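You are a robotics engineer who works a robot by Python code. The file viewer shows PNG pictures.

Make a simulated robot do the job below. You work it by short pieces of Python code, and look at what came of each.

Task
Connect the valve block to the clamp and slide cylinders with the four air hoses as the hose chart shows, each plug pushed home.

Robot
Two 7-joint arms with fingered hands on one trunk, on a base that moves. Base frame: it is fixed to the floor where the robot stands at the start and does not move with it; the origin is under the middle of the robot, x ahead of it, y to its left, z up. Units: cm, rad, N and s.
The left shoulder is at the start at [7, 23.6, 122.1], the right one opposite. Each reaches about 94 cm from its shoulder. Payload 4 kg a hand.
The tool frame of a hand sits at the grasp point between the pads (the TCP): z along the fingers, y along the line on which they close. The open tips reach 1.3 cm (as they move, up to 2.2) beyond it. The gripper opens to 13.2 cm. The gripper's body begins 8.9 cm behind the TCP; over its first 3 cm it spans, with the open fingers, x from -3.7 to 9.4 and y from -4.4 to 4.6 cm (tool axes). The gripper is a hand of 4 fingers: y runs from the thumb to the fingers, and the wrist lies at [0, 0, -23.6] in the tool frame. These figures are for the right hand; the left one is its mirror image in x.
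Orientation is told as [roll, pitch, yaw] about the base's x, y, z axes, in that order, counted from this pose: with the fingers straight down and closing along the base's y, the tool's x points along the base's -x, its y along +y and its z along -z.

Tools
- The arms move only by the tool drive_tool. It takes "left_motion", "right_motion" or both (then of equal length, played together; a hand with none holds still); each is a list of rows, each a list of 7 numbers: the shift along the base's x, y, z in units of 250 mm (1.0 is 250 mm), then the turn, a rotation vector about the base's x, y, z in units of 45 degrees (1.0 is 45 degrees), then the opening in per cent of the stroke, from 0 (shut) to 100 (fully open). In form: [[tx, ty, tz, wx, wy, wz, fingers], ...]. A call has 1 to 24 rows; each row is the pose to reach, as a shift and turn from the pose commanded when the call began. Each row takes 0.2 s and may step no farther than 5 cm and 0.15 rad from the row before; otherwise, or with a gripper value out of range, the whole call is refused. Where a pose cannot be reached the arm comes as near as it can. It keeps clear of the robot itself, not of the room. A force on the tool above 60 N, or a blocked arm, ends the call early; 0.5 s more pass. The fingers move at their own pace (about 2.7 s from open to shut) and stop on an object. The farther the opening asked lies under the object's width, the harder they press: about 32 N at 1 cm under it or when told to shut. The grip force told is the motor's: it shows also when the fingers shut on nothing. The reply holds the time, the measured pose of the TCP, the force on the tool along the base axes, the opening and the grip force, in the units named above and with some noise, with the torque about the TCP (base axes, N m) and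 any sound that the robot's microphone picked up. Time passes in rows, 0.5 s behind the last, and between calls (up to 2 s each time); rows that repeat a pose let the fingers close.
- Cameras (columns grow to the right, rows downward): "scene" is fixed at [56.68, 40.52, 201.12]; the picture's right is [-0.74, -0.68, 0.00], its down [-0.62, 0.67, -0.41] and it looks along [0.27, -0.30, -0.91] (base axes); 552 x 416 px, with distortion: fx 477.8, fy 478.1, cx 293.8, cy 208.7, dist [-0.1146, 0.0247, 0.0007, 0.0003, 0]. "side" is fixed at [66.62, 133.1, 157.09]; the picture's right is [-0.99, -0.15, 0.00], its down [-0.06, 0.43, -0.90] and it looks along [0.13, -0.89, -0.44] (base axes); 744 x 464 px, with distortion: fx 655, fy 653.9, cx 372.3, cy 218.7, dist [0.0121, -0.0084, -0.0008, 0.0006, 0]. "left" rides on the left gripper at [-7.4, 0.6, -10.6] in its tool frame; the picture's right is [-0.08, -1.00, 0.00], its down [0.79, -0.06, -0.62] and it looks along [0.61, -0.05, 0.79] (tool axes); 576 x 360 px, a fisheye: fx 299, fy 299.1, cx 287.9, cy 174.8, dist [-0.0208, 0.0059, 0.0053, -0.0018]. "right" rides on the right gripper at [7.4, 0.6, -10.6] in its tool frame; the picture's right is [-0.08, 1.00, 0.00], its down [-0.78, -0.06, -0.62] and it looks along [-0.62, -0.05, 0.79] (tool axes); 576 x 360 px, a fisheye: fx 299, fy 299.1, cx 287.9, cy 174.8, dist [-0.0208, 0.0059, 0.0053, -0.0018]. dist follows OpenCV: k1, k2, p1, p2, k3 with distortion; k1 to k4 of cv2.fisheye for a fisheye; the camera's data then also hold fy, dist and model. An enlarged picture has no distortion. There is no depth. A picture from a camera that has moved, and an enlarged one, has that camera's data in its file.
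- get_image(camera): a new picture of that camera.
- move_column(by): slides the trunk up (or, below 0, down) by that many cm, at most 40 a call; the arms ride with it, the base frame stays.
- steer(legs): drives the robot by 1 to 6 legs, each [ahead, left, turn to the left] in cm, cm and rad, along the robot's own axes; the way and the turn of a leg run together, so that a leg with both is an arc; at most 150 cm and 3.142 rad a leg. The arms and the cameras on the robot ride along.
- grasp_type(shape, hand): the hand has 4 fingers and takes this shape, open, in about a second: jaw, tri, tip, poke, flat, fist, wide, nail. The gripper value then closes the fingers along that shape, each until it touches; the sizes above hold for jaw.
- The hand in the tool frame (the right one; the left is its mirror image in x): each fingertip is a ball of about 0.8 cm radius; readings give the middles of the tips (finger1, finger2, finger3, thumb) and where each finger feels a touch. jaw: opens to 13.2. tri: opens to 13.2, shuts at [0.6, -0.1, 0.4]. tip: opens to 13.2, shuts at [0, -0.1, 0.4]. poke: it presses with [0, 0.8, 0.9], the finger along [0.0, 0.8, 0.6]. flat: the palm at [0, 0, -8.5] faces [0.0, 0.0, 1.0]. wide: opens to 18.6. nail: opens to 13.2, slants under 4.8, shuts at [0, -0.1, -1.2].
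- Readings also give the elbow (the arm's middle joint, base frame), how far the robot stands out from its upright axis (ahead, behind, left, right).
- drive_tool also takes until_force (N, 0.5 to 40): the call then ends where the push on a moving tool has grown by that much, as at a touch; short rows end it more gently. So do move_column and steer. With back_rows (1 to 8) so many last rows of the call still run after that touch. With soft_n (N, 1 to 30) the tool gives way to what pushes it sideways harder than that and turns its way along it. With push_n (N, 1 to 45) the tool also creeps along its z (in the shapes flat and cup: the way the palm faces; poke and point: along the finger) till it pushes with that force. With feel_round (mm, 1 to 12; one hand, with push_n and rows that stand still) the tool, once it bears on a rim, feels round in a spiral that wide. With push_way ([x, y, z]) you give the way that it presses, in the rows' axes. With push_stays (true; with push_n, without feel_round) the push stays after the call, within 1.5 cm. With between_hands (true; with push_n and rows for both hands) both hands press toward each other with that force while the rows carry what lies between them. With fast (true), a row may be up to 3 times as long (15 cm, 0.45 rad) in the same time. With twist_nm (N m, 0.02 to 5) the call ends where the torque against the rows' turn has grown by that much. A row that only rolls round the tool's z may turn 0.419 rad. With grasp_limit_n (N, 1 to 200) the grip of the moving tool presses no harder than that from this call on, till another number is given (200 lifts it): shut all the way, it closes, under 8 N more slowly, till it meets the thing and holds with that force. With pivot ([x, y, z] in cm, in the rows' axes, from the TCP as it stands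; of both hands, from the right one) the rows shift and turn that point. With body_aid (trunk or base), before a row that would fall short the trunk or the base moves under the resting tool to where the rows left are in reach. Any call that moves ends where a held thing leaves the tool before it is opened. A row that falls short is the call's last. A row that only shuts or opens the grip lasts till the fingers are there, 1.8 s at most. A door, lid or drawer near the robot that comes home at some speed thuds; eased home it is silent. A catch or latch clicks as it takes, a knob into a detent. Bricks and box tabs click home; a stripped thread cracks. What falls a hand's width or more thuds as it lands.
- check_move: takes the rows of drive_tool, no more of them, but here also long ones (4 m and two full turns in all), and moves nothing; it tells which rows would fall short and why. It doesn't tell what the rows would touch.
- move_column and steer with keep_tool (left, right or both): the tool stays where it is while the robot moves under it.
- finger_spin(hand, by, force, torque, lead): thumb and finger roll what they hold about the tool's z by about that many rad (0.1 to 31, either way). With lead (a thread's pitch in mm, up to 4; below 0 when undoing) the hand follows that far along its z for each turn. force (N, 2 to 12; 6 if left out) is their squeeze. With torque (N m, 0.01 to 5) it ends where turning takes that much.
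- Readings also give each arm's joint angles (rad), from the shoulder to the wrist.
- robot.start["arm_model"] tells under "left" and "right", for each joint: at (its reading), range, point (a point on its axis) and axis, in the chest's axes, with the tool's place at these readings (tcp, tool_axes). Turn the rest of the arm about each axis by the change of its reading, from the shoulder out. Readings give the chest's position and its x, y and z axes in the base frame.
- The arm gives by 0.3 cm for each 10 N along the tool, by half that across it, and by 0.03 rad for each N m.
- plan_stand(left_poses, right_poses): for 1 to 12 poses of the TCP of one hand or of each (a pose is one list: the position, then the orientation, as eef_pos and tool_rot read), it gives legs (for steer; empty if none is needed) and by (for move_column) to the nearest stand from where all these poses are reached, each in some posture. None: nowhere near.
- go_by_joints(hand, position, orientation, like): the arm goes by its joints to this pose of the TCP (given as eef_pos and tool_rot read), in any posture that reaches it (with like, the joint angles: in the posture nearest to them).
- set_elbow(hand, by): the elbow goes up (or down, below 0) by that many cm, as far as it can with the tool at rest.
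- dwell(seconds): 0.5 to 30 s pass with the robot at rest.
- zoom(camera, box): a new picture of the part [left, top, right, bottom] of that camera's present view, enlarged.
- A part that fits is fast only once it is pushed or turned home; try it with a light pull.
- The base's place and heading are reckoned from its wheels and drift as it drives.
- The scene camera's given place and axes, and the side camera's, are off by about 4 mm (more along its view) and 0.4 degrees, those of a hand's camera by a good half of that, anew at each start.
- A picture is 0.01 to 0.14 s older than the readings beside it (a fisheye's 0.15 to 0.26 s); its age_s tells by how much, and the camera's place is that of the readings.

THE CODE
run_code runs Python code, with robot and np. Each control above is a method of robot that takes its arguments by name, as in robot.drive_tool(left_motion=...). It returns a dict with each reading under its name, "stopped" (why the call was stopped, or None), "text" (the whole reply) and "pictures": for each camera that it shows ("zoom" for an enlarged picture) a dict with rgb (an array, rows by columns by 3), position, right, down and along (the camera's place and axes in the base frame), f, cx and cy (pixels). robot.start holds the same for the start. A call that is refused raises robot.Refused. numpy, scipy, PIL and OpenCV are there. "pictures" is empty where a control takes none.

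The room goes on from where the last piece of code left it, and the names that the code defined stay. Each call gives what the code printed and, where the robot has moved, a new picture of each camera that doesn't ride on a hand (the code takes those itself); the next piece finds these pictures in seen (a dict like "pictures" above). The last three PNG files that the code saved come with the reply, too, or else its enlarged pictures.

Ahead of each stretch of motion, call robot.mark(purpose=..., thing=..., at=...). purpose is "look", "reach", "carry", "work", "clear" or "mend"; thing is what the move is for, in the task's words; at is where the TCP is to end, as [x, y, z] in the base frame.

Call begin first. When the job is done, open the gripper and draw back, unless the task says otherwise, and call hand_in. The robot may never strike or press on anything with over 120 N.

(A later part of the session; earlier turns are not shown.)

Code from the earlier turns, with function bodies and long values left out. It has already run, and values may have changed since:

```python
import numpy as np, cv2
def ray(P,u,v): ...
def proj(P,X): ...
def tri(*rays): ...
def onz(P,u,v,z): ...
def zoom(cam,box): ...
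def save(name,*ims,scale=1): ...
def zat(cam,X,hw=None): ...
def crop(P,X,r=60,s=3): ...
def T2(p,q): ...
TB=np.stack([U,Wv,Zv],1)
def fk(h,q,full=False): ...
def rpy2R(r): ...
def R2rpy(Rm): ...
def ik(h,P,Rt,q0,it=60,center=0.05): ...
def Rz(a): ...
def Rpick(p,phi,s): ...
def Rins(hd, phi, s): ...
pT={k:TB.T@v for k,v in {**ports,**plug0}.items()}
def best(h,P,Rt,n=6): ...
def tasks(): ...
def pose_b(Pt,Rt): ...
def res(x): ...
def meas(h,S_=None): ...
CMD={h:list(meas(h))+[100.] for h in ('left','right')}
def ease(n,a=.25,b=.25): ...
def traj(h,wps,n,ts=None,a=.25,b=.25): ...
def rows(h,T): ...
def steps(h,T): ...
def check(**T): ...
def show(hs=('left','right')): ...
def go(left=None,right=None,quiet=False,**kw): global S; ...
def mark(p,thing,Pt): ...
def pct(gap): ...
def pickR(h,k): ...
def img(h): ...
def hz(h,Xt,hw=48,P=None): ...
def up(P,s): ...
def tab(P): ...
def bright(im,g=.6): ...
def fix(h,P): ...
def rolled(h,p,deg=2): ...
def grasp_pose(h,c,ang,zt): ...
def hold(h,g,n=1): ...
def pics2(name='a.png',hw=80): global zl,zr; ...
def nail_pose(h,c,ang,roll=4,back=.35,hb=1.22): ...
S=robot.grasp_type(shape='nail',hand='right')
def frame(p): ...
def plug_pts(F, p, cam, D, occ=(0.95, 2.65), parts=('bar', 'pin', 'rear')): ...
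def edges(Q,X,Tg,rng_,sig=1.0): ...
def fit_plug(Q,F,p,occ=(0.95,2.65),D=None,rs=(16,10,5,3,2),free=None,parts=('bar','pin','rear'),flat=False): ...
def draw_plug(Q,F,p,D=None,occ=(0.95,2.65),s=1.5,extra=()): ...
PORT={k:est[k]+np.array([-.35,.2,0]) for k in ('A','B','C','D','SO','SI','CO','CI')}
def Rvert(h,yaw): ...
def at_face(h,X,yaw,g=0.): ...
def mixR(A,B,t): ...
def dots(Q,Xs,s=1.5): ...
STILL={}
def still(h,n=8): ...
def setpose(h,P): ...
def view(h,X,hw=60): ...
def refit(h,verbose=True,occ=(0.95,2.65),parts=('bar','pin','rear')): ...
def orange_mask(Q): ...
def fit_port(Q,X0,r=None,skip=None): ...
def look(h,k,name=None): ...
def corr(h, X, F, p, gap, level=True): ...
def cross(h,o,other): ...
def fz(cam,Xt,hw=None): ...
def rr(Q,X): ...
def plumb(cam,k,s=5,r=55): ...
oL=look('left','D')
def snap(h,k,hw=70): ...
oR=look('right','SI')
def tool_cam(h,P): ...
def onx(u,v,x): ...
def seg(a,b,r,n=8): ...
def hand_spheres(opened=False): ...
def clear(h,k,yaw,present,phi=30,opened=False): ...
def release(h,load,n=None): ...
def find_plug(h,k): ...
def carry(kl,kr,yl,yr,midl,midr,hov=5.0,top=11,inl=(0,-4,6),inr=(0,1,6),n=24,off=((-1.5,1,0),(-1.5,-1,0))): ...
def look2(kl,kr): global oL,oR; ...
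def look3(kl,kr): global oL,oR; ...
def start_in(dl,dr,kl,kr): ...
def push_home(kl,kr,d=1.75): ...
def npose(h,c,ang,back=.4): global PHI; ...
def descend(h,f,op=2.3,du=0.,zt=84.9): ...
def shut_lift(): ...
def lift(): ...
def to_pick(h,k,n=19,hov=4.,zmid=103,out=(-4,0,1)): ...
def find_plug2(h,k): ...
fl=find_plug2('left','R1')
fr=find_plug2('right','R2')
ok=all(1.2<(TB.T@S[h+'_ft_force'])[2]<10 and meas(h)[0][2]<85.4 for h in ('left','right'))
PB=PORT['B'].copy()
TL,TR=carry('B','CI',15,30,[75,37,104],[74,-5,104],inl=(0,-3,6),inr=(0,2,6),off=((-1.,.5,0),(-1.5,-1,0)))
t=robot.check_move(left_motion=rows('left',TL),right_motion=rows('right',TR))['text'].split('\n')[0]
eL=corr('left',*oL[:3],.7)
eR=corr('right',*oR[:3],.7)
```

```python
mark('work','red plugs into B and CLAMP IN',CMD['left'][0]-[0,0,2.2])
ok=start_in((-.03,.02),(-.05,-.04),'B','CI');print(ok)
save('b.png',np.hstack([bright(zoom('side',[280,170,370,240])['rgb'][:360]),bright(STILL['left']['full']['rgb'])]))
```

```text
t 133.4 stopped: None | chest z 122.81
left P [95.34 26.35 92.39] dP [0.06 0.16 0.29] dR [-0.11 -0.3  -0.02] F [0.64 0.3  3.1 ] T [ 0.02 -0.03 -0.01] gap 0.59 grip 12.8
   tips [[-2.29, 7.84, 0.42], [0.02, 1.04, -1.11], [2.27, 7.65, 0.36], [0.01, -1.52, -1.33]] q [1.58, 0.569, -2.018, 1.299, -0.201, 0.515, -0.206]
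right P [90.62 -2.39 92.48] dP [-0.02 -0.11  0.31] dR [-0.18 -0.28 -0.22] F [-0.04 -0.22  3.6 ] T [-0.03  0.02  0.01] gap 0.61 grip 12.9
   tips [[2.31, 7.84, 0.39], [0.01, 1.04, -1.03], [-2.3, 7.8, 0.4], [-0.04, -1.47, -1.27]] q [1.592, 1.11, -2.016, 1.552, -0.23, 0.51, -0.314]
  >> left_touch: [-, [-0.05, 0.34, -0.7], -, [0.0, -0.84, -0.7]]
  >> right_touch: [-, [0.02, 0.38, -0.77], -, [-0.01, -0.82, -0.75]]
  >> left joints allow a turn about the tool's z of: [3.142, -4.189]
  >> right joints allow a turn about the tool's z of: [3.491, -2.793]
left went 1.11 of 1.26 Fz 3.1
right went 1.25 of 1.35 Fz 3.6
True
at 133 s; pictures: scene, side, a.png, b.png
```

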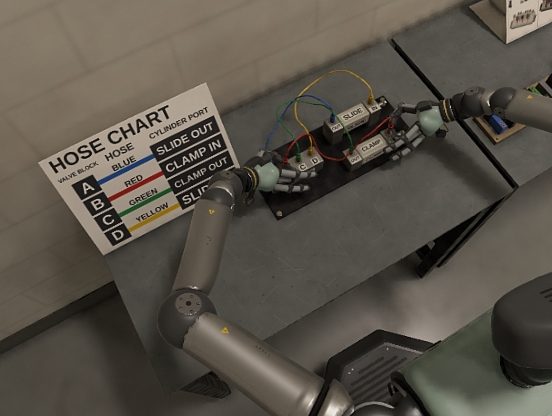

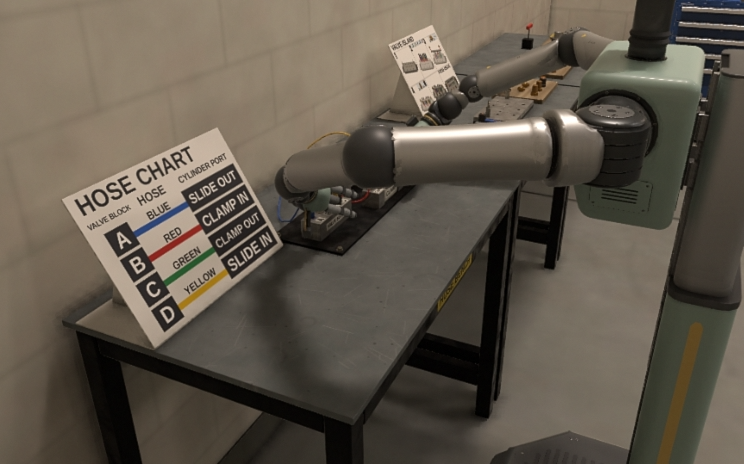

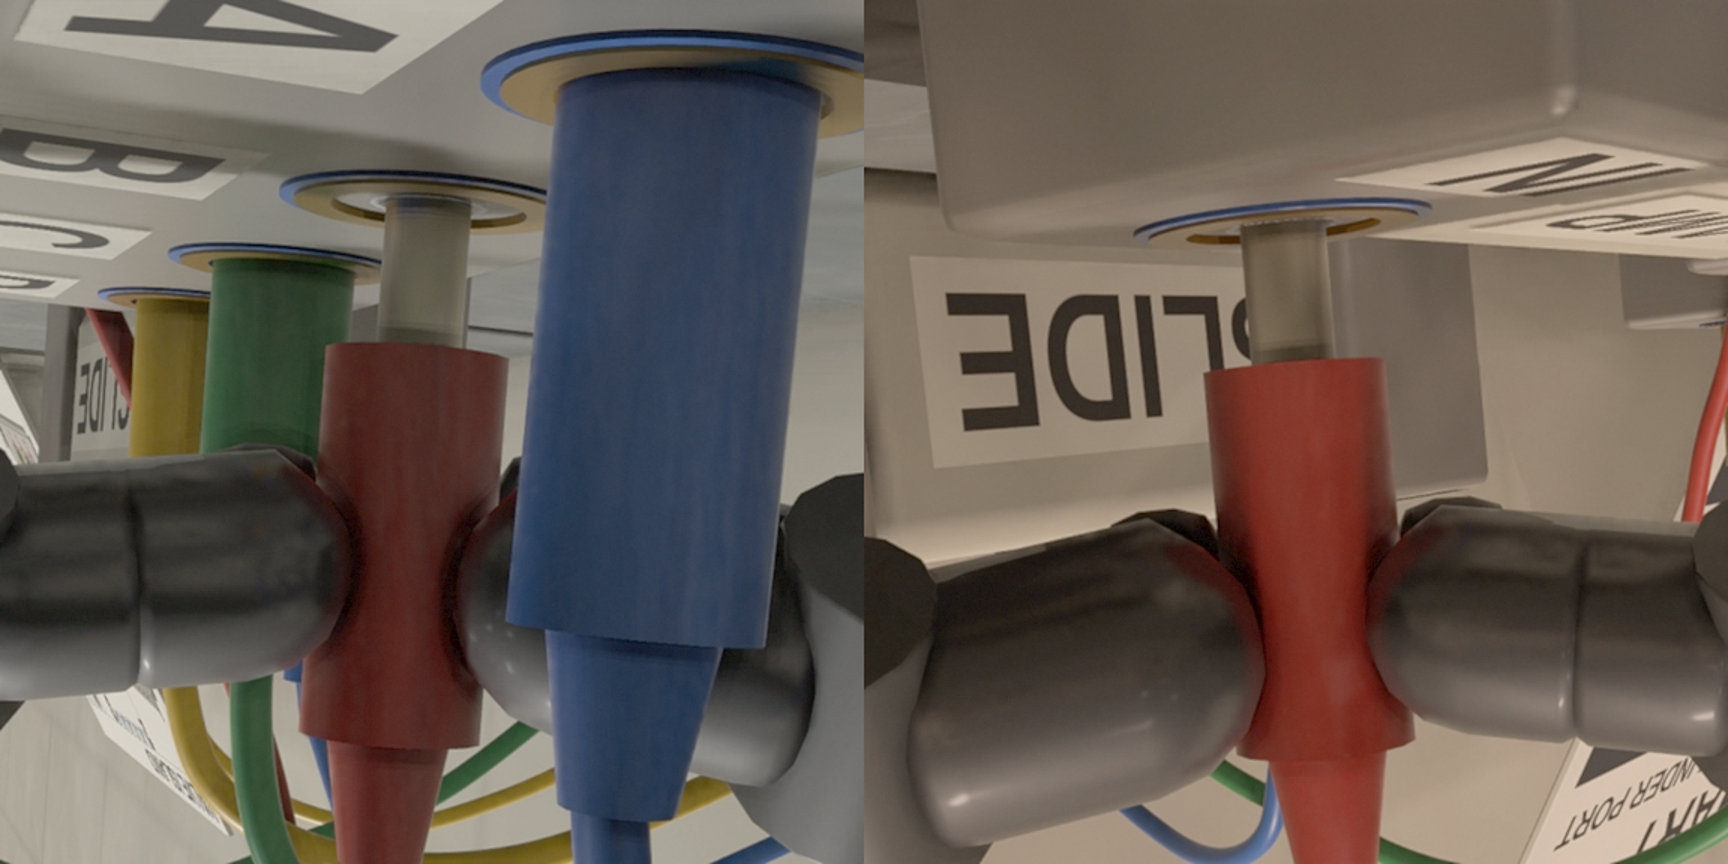

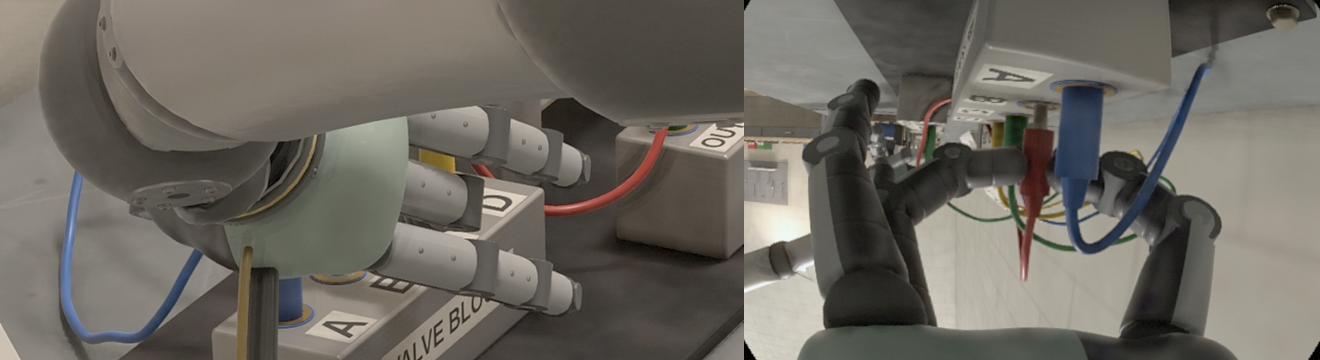

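```python
push_home('B','CI',1.8)
save('c.png',np.hstack([zoom('scene',[230,60,420,200])['rgb'][:360],bright(STILL['left']['full']['rgb'])]),scale=1.4)
```

```text
t 135.5 stopped: None | chest z 122.77
left P [95.43 26.25 91.31] dP [0.16 0.06 1.01] dR [-0.26 -0.79 -0.15] F [-0.43  0.71 14.2 ] T [0.09 0.03 0.  ] gap 0.39 grip 32.1
   tips [[-2.29, 7.84, 0.42], [0.02, 1.04, -1.11], [2.28, 7.79, 0.37], [-0.01, -1.37, -1.15]] q [1.55, 0.555, -2.016, 1.267, -0.185, 0.52, -0.223]
right P [90.62 -2.28 91.48] dP [-0.03  0.    1.11] dR [-0.08 -0.86 -0.1 ] F [-2.72 -1.36 15.1 ] T [-0.05  0.04  0.01] gap 0.34 grip 31.8
   tips [[2.38, 7.82, 0.32], [0.07, 0.96, -0.99], [-2.3, 7.8, 0.4], [-0.04, -1.4, -1.36]] q [1.557, 1.094, -2.012, 1.524, -0.201, 0.515, -0.325]
  >> left_touch: [-, [-0.28, 0.53, -0.44], -, [-0.24, -0.76, -0.38]]
  >> right_touch: [-, [0.33, 0.44, -0.43], -, [0.19, -0.79, -0.51]]
  >> left joints allow a turn about the tool's z of: [3.142, -4.189]
  >> right joints allow a turn about the tool's z of: [3.665, -2.793]
  >> heard: snap, snap
at 136 s; pictures: scene, side, b.png, c.png
```

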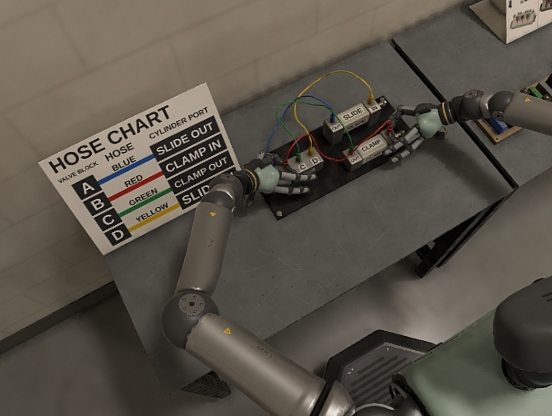

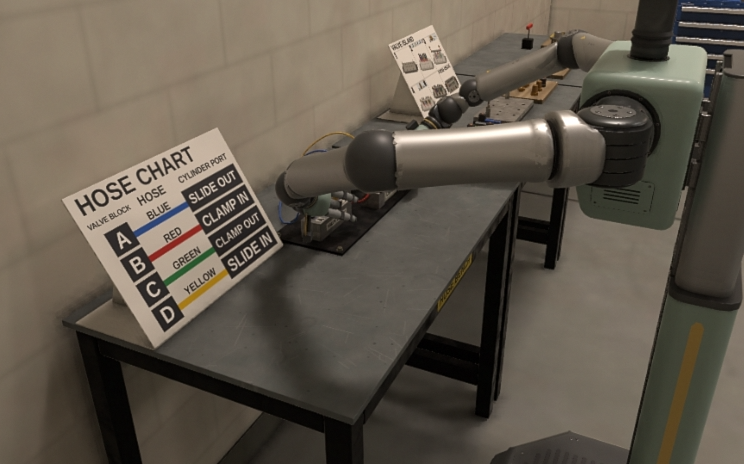

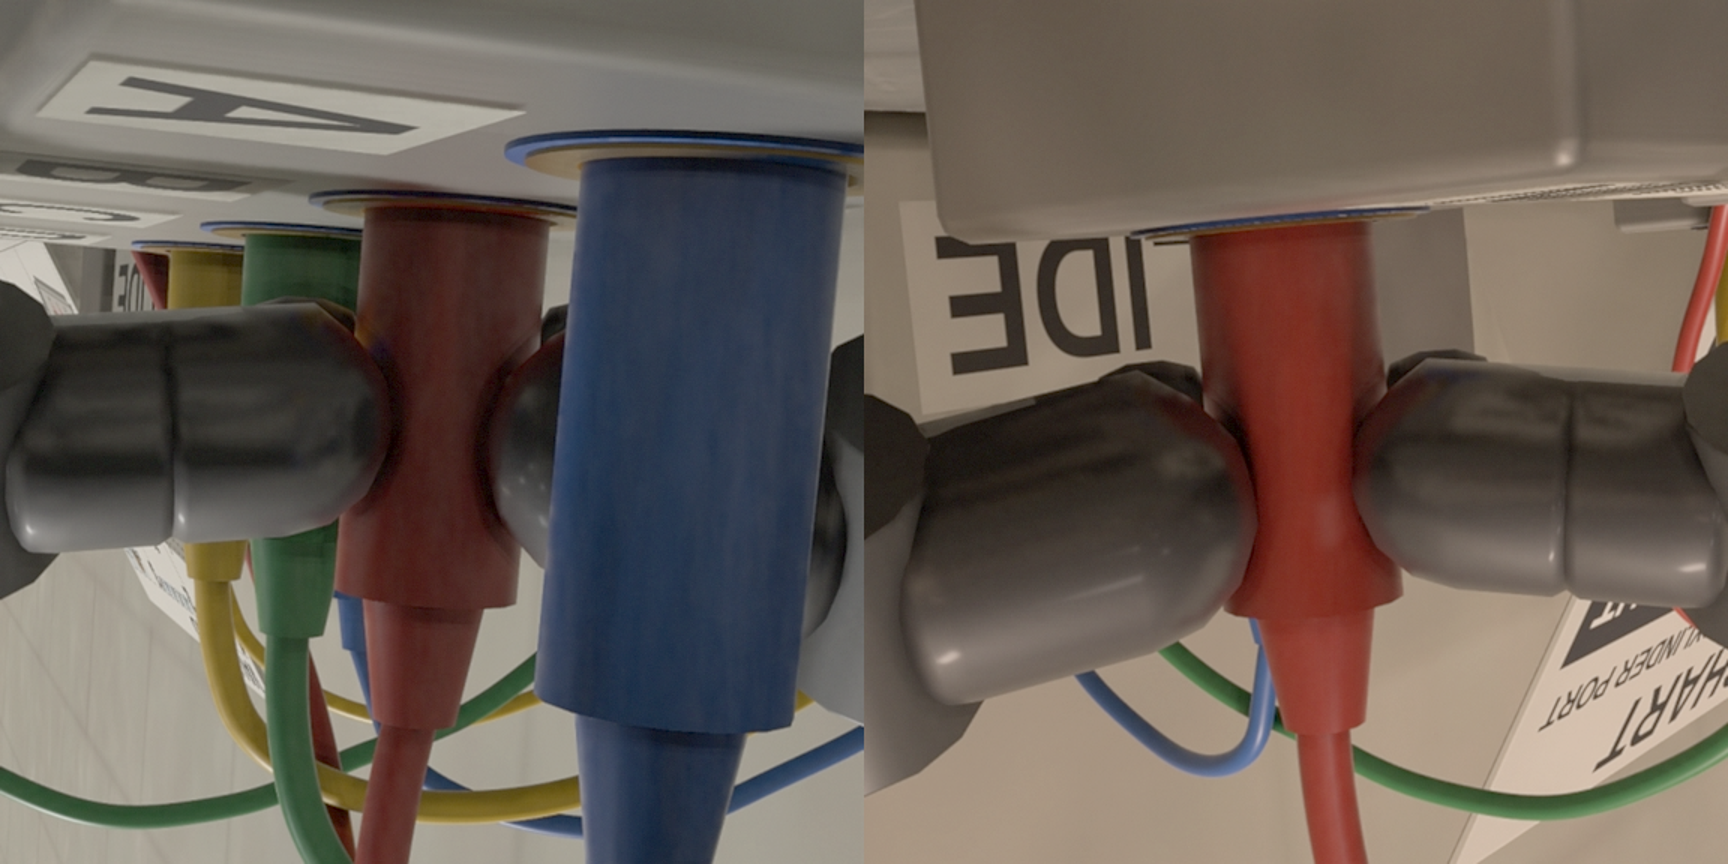

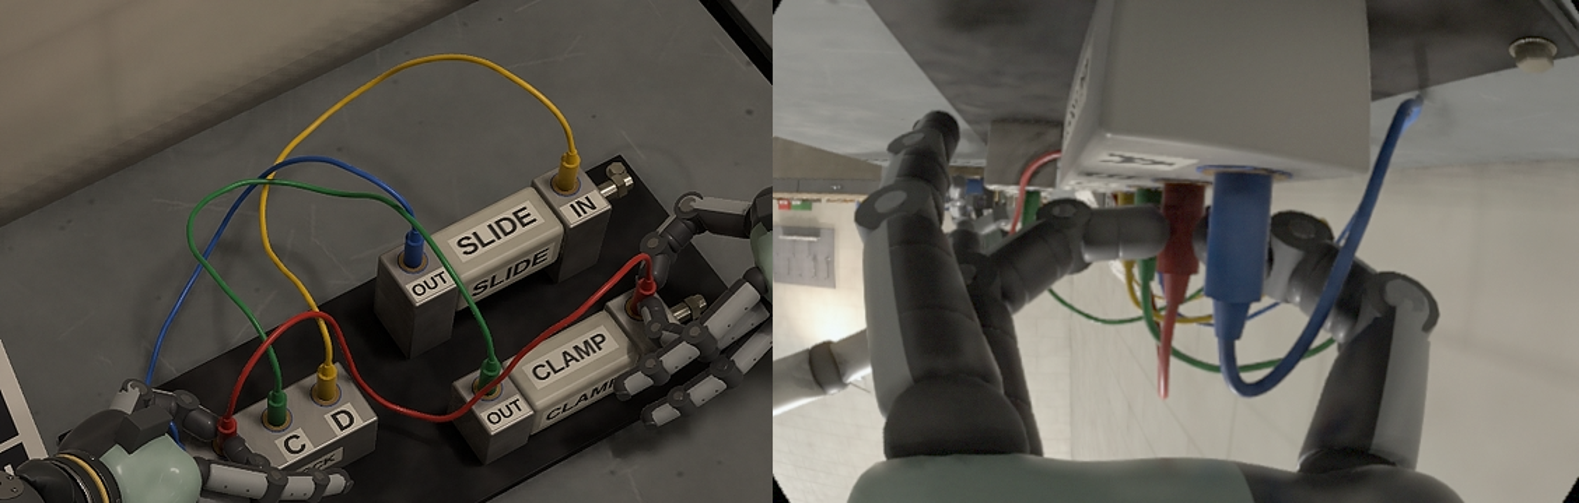

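```python
mark('clear','red plugs in B and CLAMP IN',[76,40,107])
TR=release('right',1.0);TL=release('left',.9)[:4]
P,Rm,g_=TL[-1];hdv=Rm[:,2]*[1,1,0];hdv/=np.linalg.norm(hdv)
TL+=[[P-b*hdv+[0,0,z],Rm,g_] for b,z in ((.2,1.),(.5,3.),(.7,5.5),(1.,8.))]
P,Rm,g_=TR[-1]
TR+=[[P-d*Rm[:,2]+np.array([-.3,0,.5])*d,Rm,g_] for d in (1.5,3.0)]
def tail(T,goal,n=11):
    P0,Rm,g0=T[-1];v0=T[-1][0]-T[-2][0];c=P0+v0*1.6;o=[]
    for i,s in enumerate(ease(n,.02,.4)):
        o.append([(1-s)**2*P0+2*s*(1-s)*c+s*s*np.array(goal,float),Rm,g0 if i<2 else 100.])
    return T+o
TL=tail(TL,[76,40,107]);TR=tail(TR,[73,-10,106])
t=robot.check_move(left_motion=rows('left',TL),right_motion=rows('right',TR))['text'].split('\n')[0];print(t,steps('left',TL),steps('right',TR))
if t.startswith('every'):
    go(TL,TR)
    save('a.png',zoom('scene',[235,55,420,195]),scale=2);save('b.png',zoom('side',[255,115,425,255]),scale=1.6)
```

```text
every row is in reach (np.float64(3.86), 0.0) (np.float64(2.65), 0.0)
t 140.9 stopped: None | chest z 122.83
left P [ 76.21  40.13 107.09] dP [0.21 0.13 0.09] dR [-0.02 -0.2   0.  ] F [-0.48 -0.15  0.4 ] T [ 0.03  0.02 -0.01] gap 13.2 grip 0.0
   tips [[-2.32, 10.19, -1.22], [-0.03, 7.5, 0.62], [2.37, 10.23, -1.18], [0.04, -7.68, 0.42]] q [2.039, 1.316, -2.032, 2.101, -0.576, 0.494, -0.225]
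right P [ 73.08 -10.06 106.09] dP [ 0.08 -0.06  0.09] dR [-0.18 -0.28 -0.34] F [0.24 0.91 0.6 ] T [0.   0.03 0.02] gap 13.19 grip 0.1
   tips [[2.3, 10.14, -1.24], [0.01, 7.32, 0.62], [-2.31, 9.98, -0.95], [-0.03, -7.52, 0.37]] q [2.037, 1.742, -1.913, 2.047, -0.862, 0.585, -0.435]
  >> left joints allow a turn about the tool's z of: [2.793, -3.142]
  >> right joints allow a turn about the tool's z of: [3.491, -2.443]
at 141 s; pictures: scene, side, a.png, b.png
```

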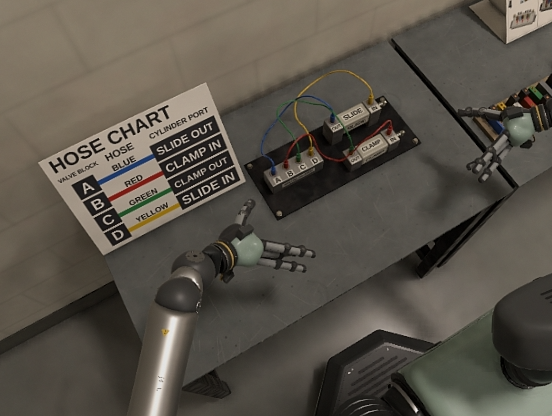

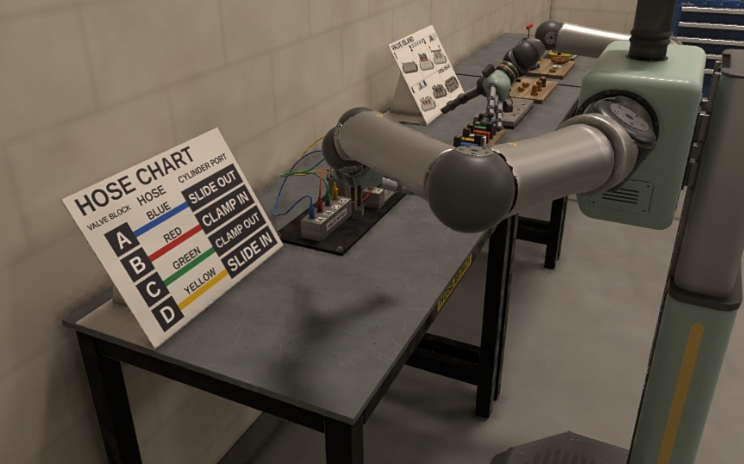

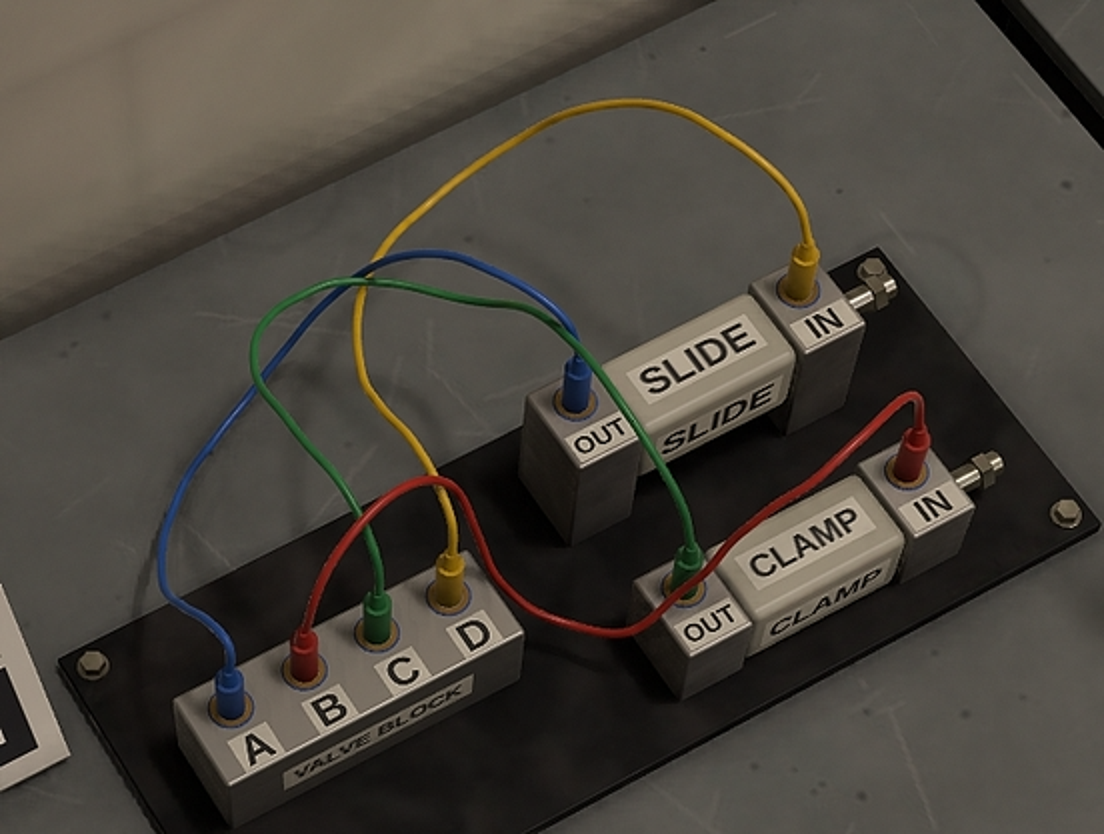

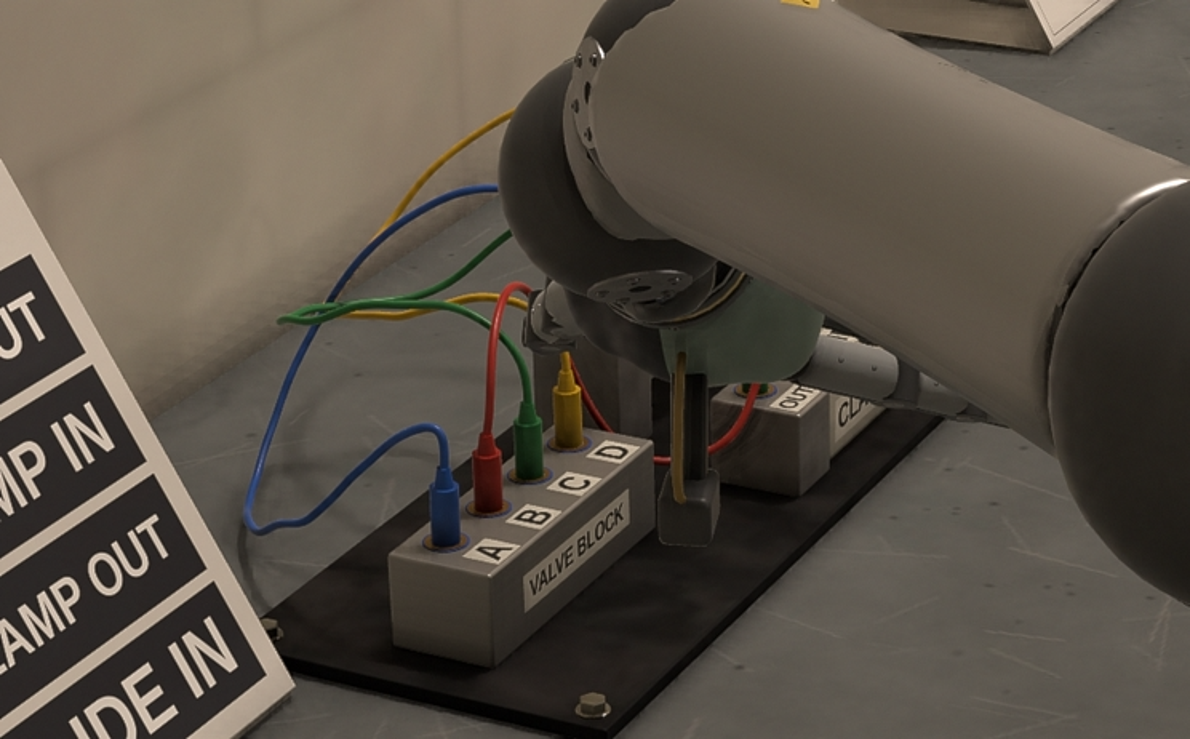

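```python
still('right',1);still('left',1)
ims=[crop(view('right',PORT[k]+[0,0,1.5],48),PORT[k]+[0,0,1.5],130,2)['rgb'] for k in ('SO','SI','CO','CI')]
ims2=[crop(fz('scene',PORT[k]+[0,0,1.5]),pT[k]+[0,0,1.5],65,4)['rgb'] for k in ('SO','SI','CO','CI')]
save('a.png',bright(np.hstack(ims)),bright(np.hstack(ims2)))
save('b.png',bright(zoom('side',[295,180,355,235])['rgb']),scale=1.5)
```

```text
at 141 s; pictures: b.png
```

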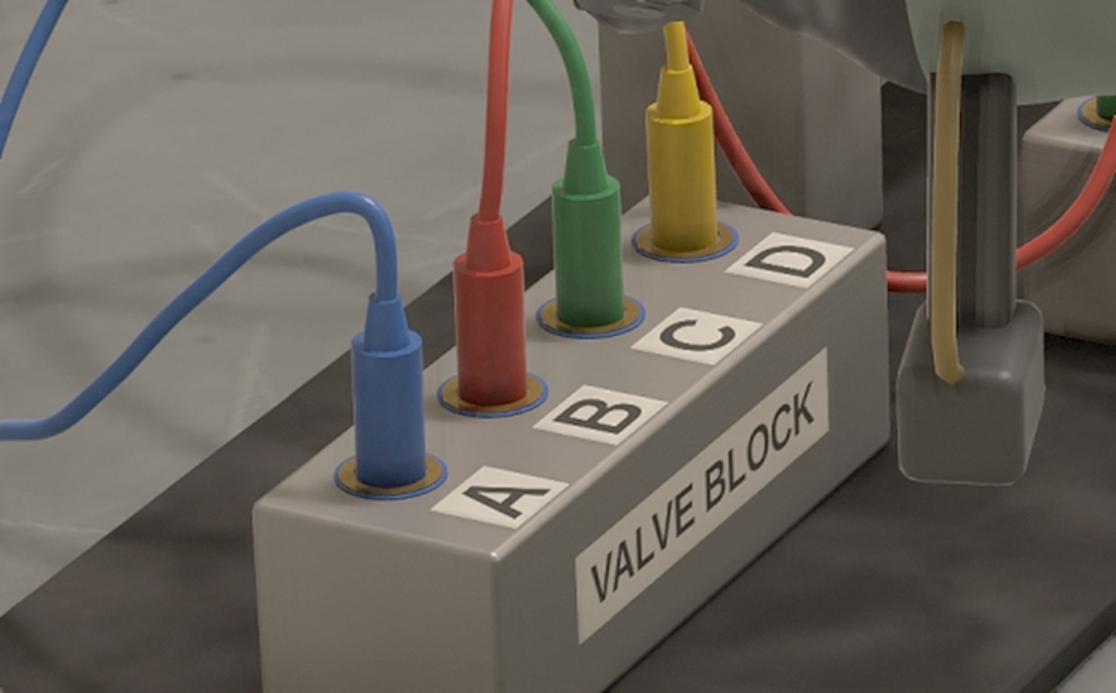

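```python
from PIL import Image
a = robot.get_image(camera="scene")["pictures"]["scene"]["rgb"]
b = robot.get_image(camera="side")["pictures"]["side"]["rgb"]
Image.fromarray(np.asarray(a).astype(np.uint8)).resize((1104,832), Image.LANCZOS).save("final_scene.png")
Image.fromarray(np.asarray(b).astype(np.uint8)).resize((1488,928), Image.LANCZOS).save("final_side.png")
print("ok")
```

```text
ok
at 141 s; pictures: final_scene.png, final_side.png
```

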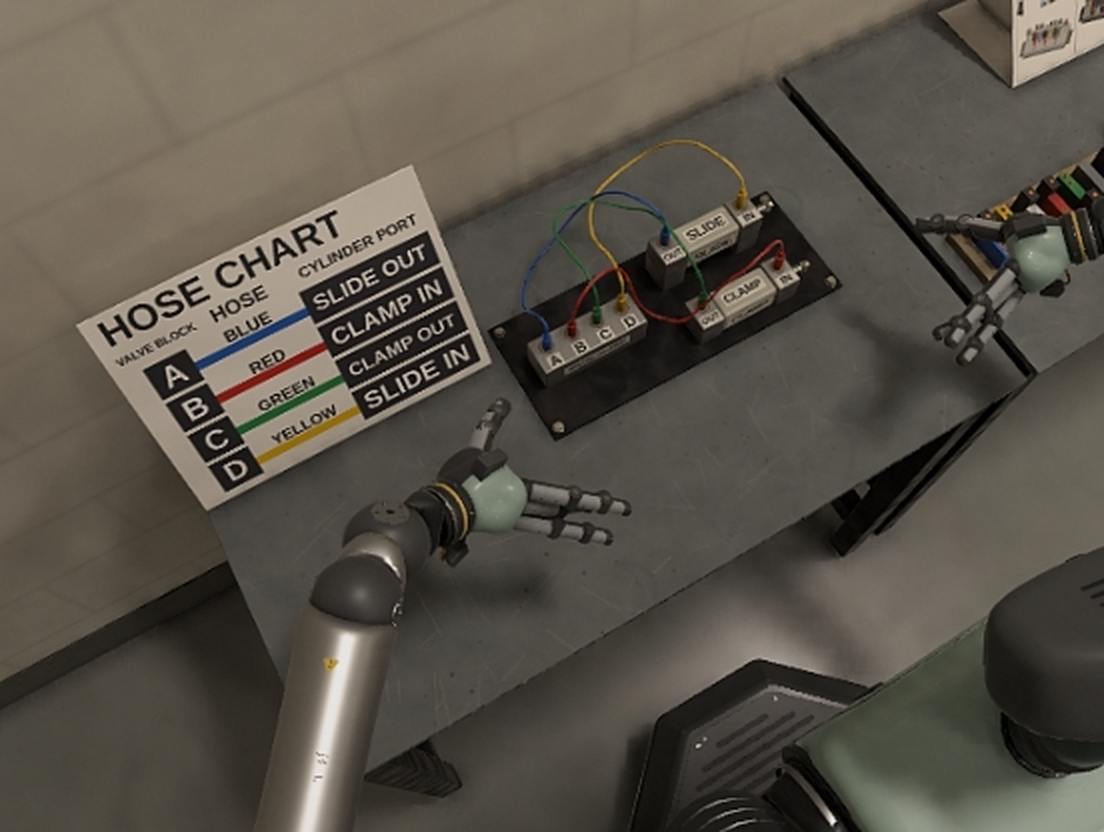

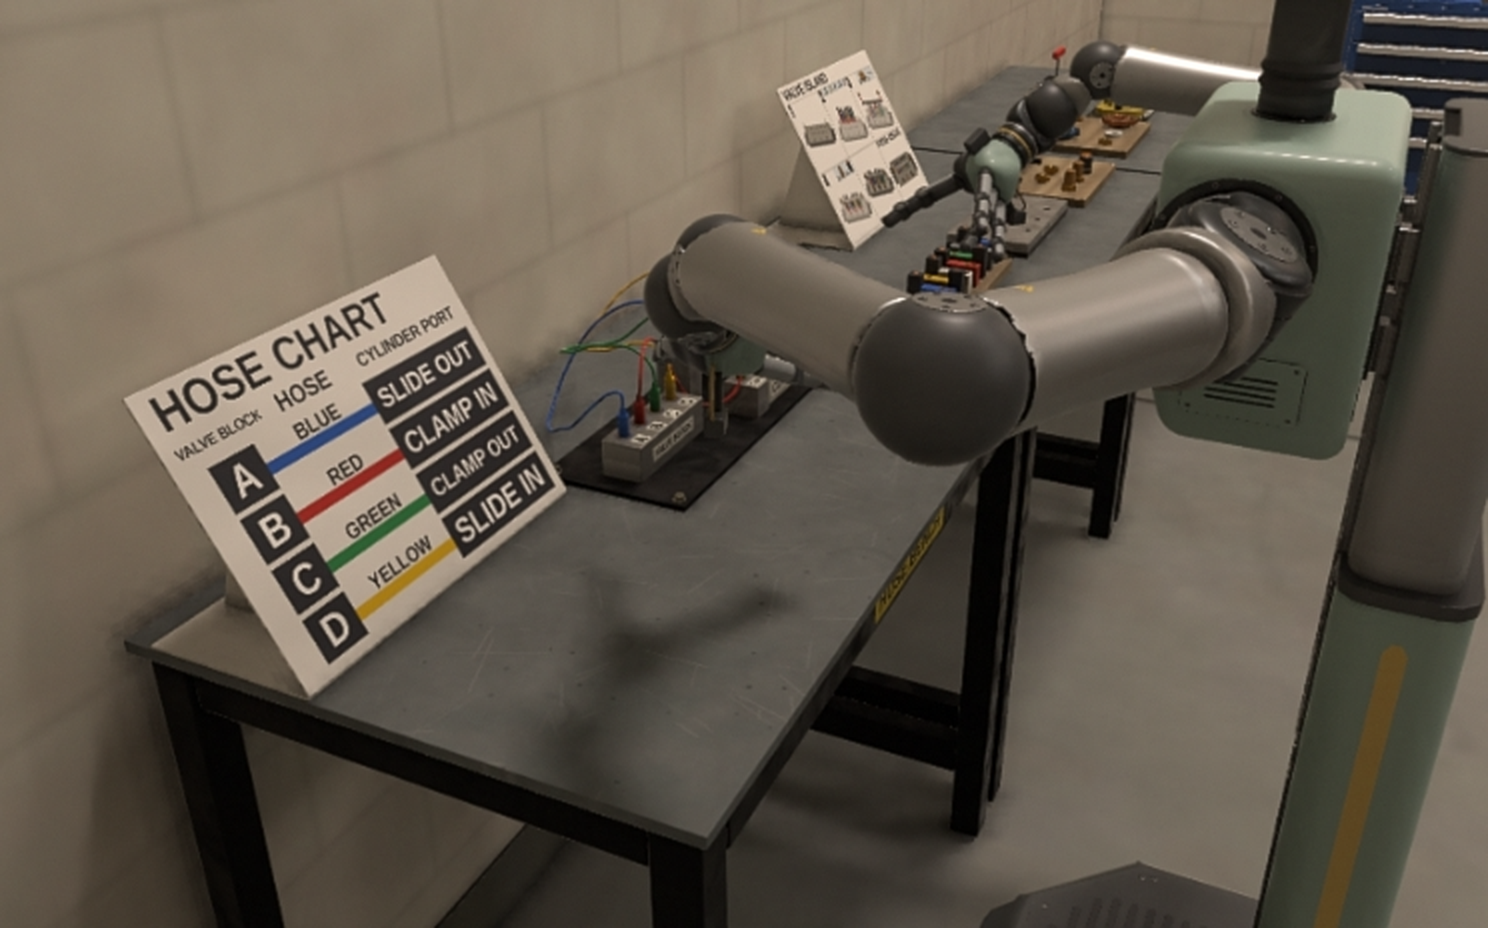

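View /workdir/runs/start0/a.png

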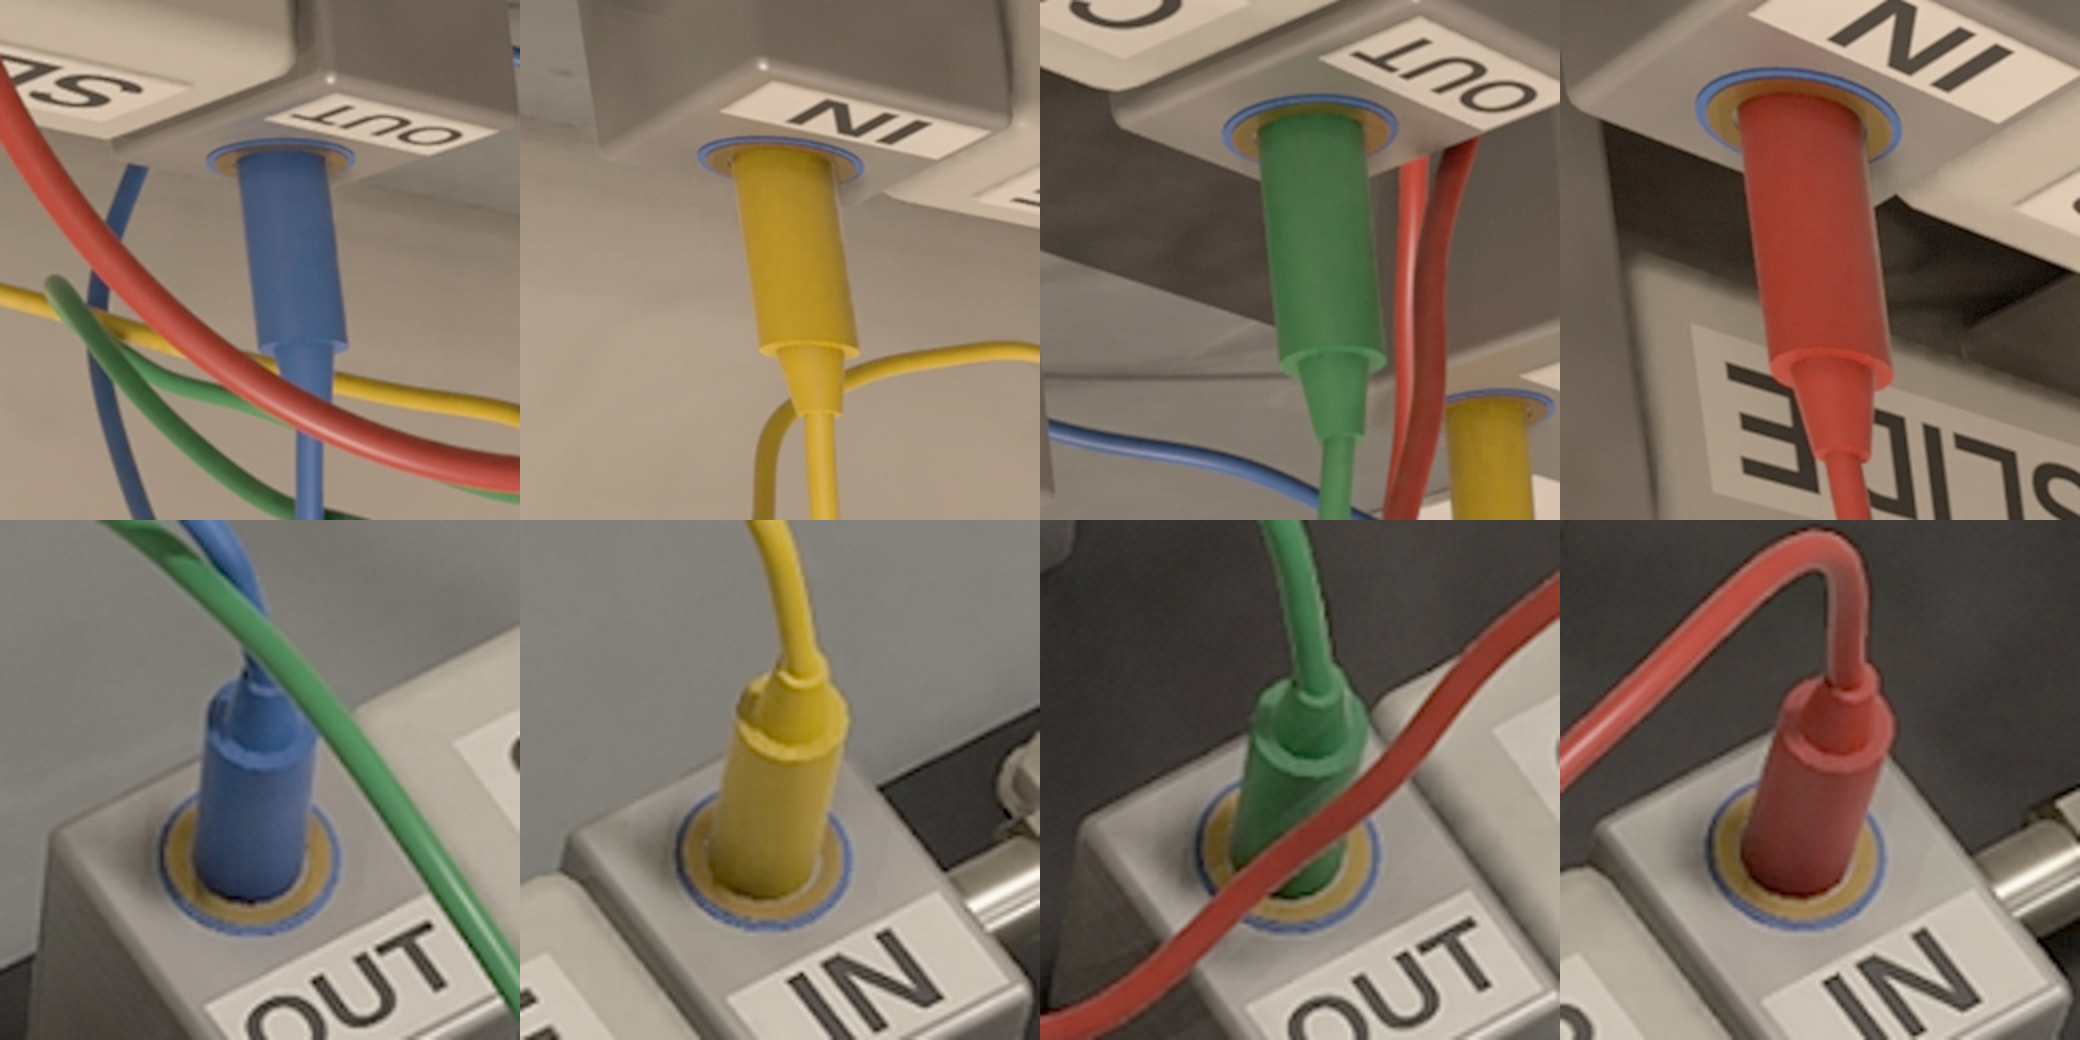

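Request:
hand_in()

```text
Handed in.
```

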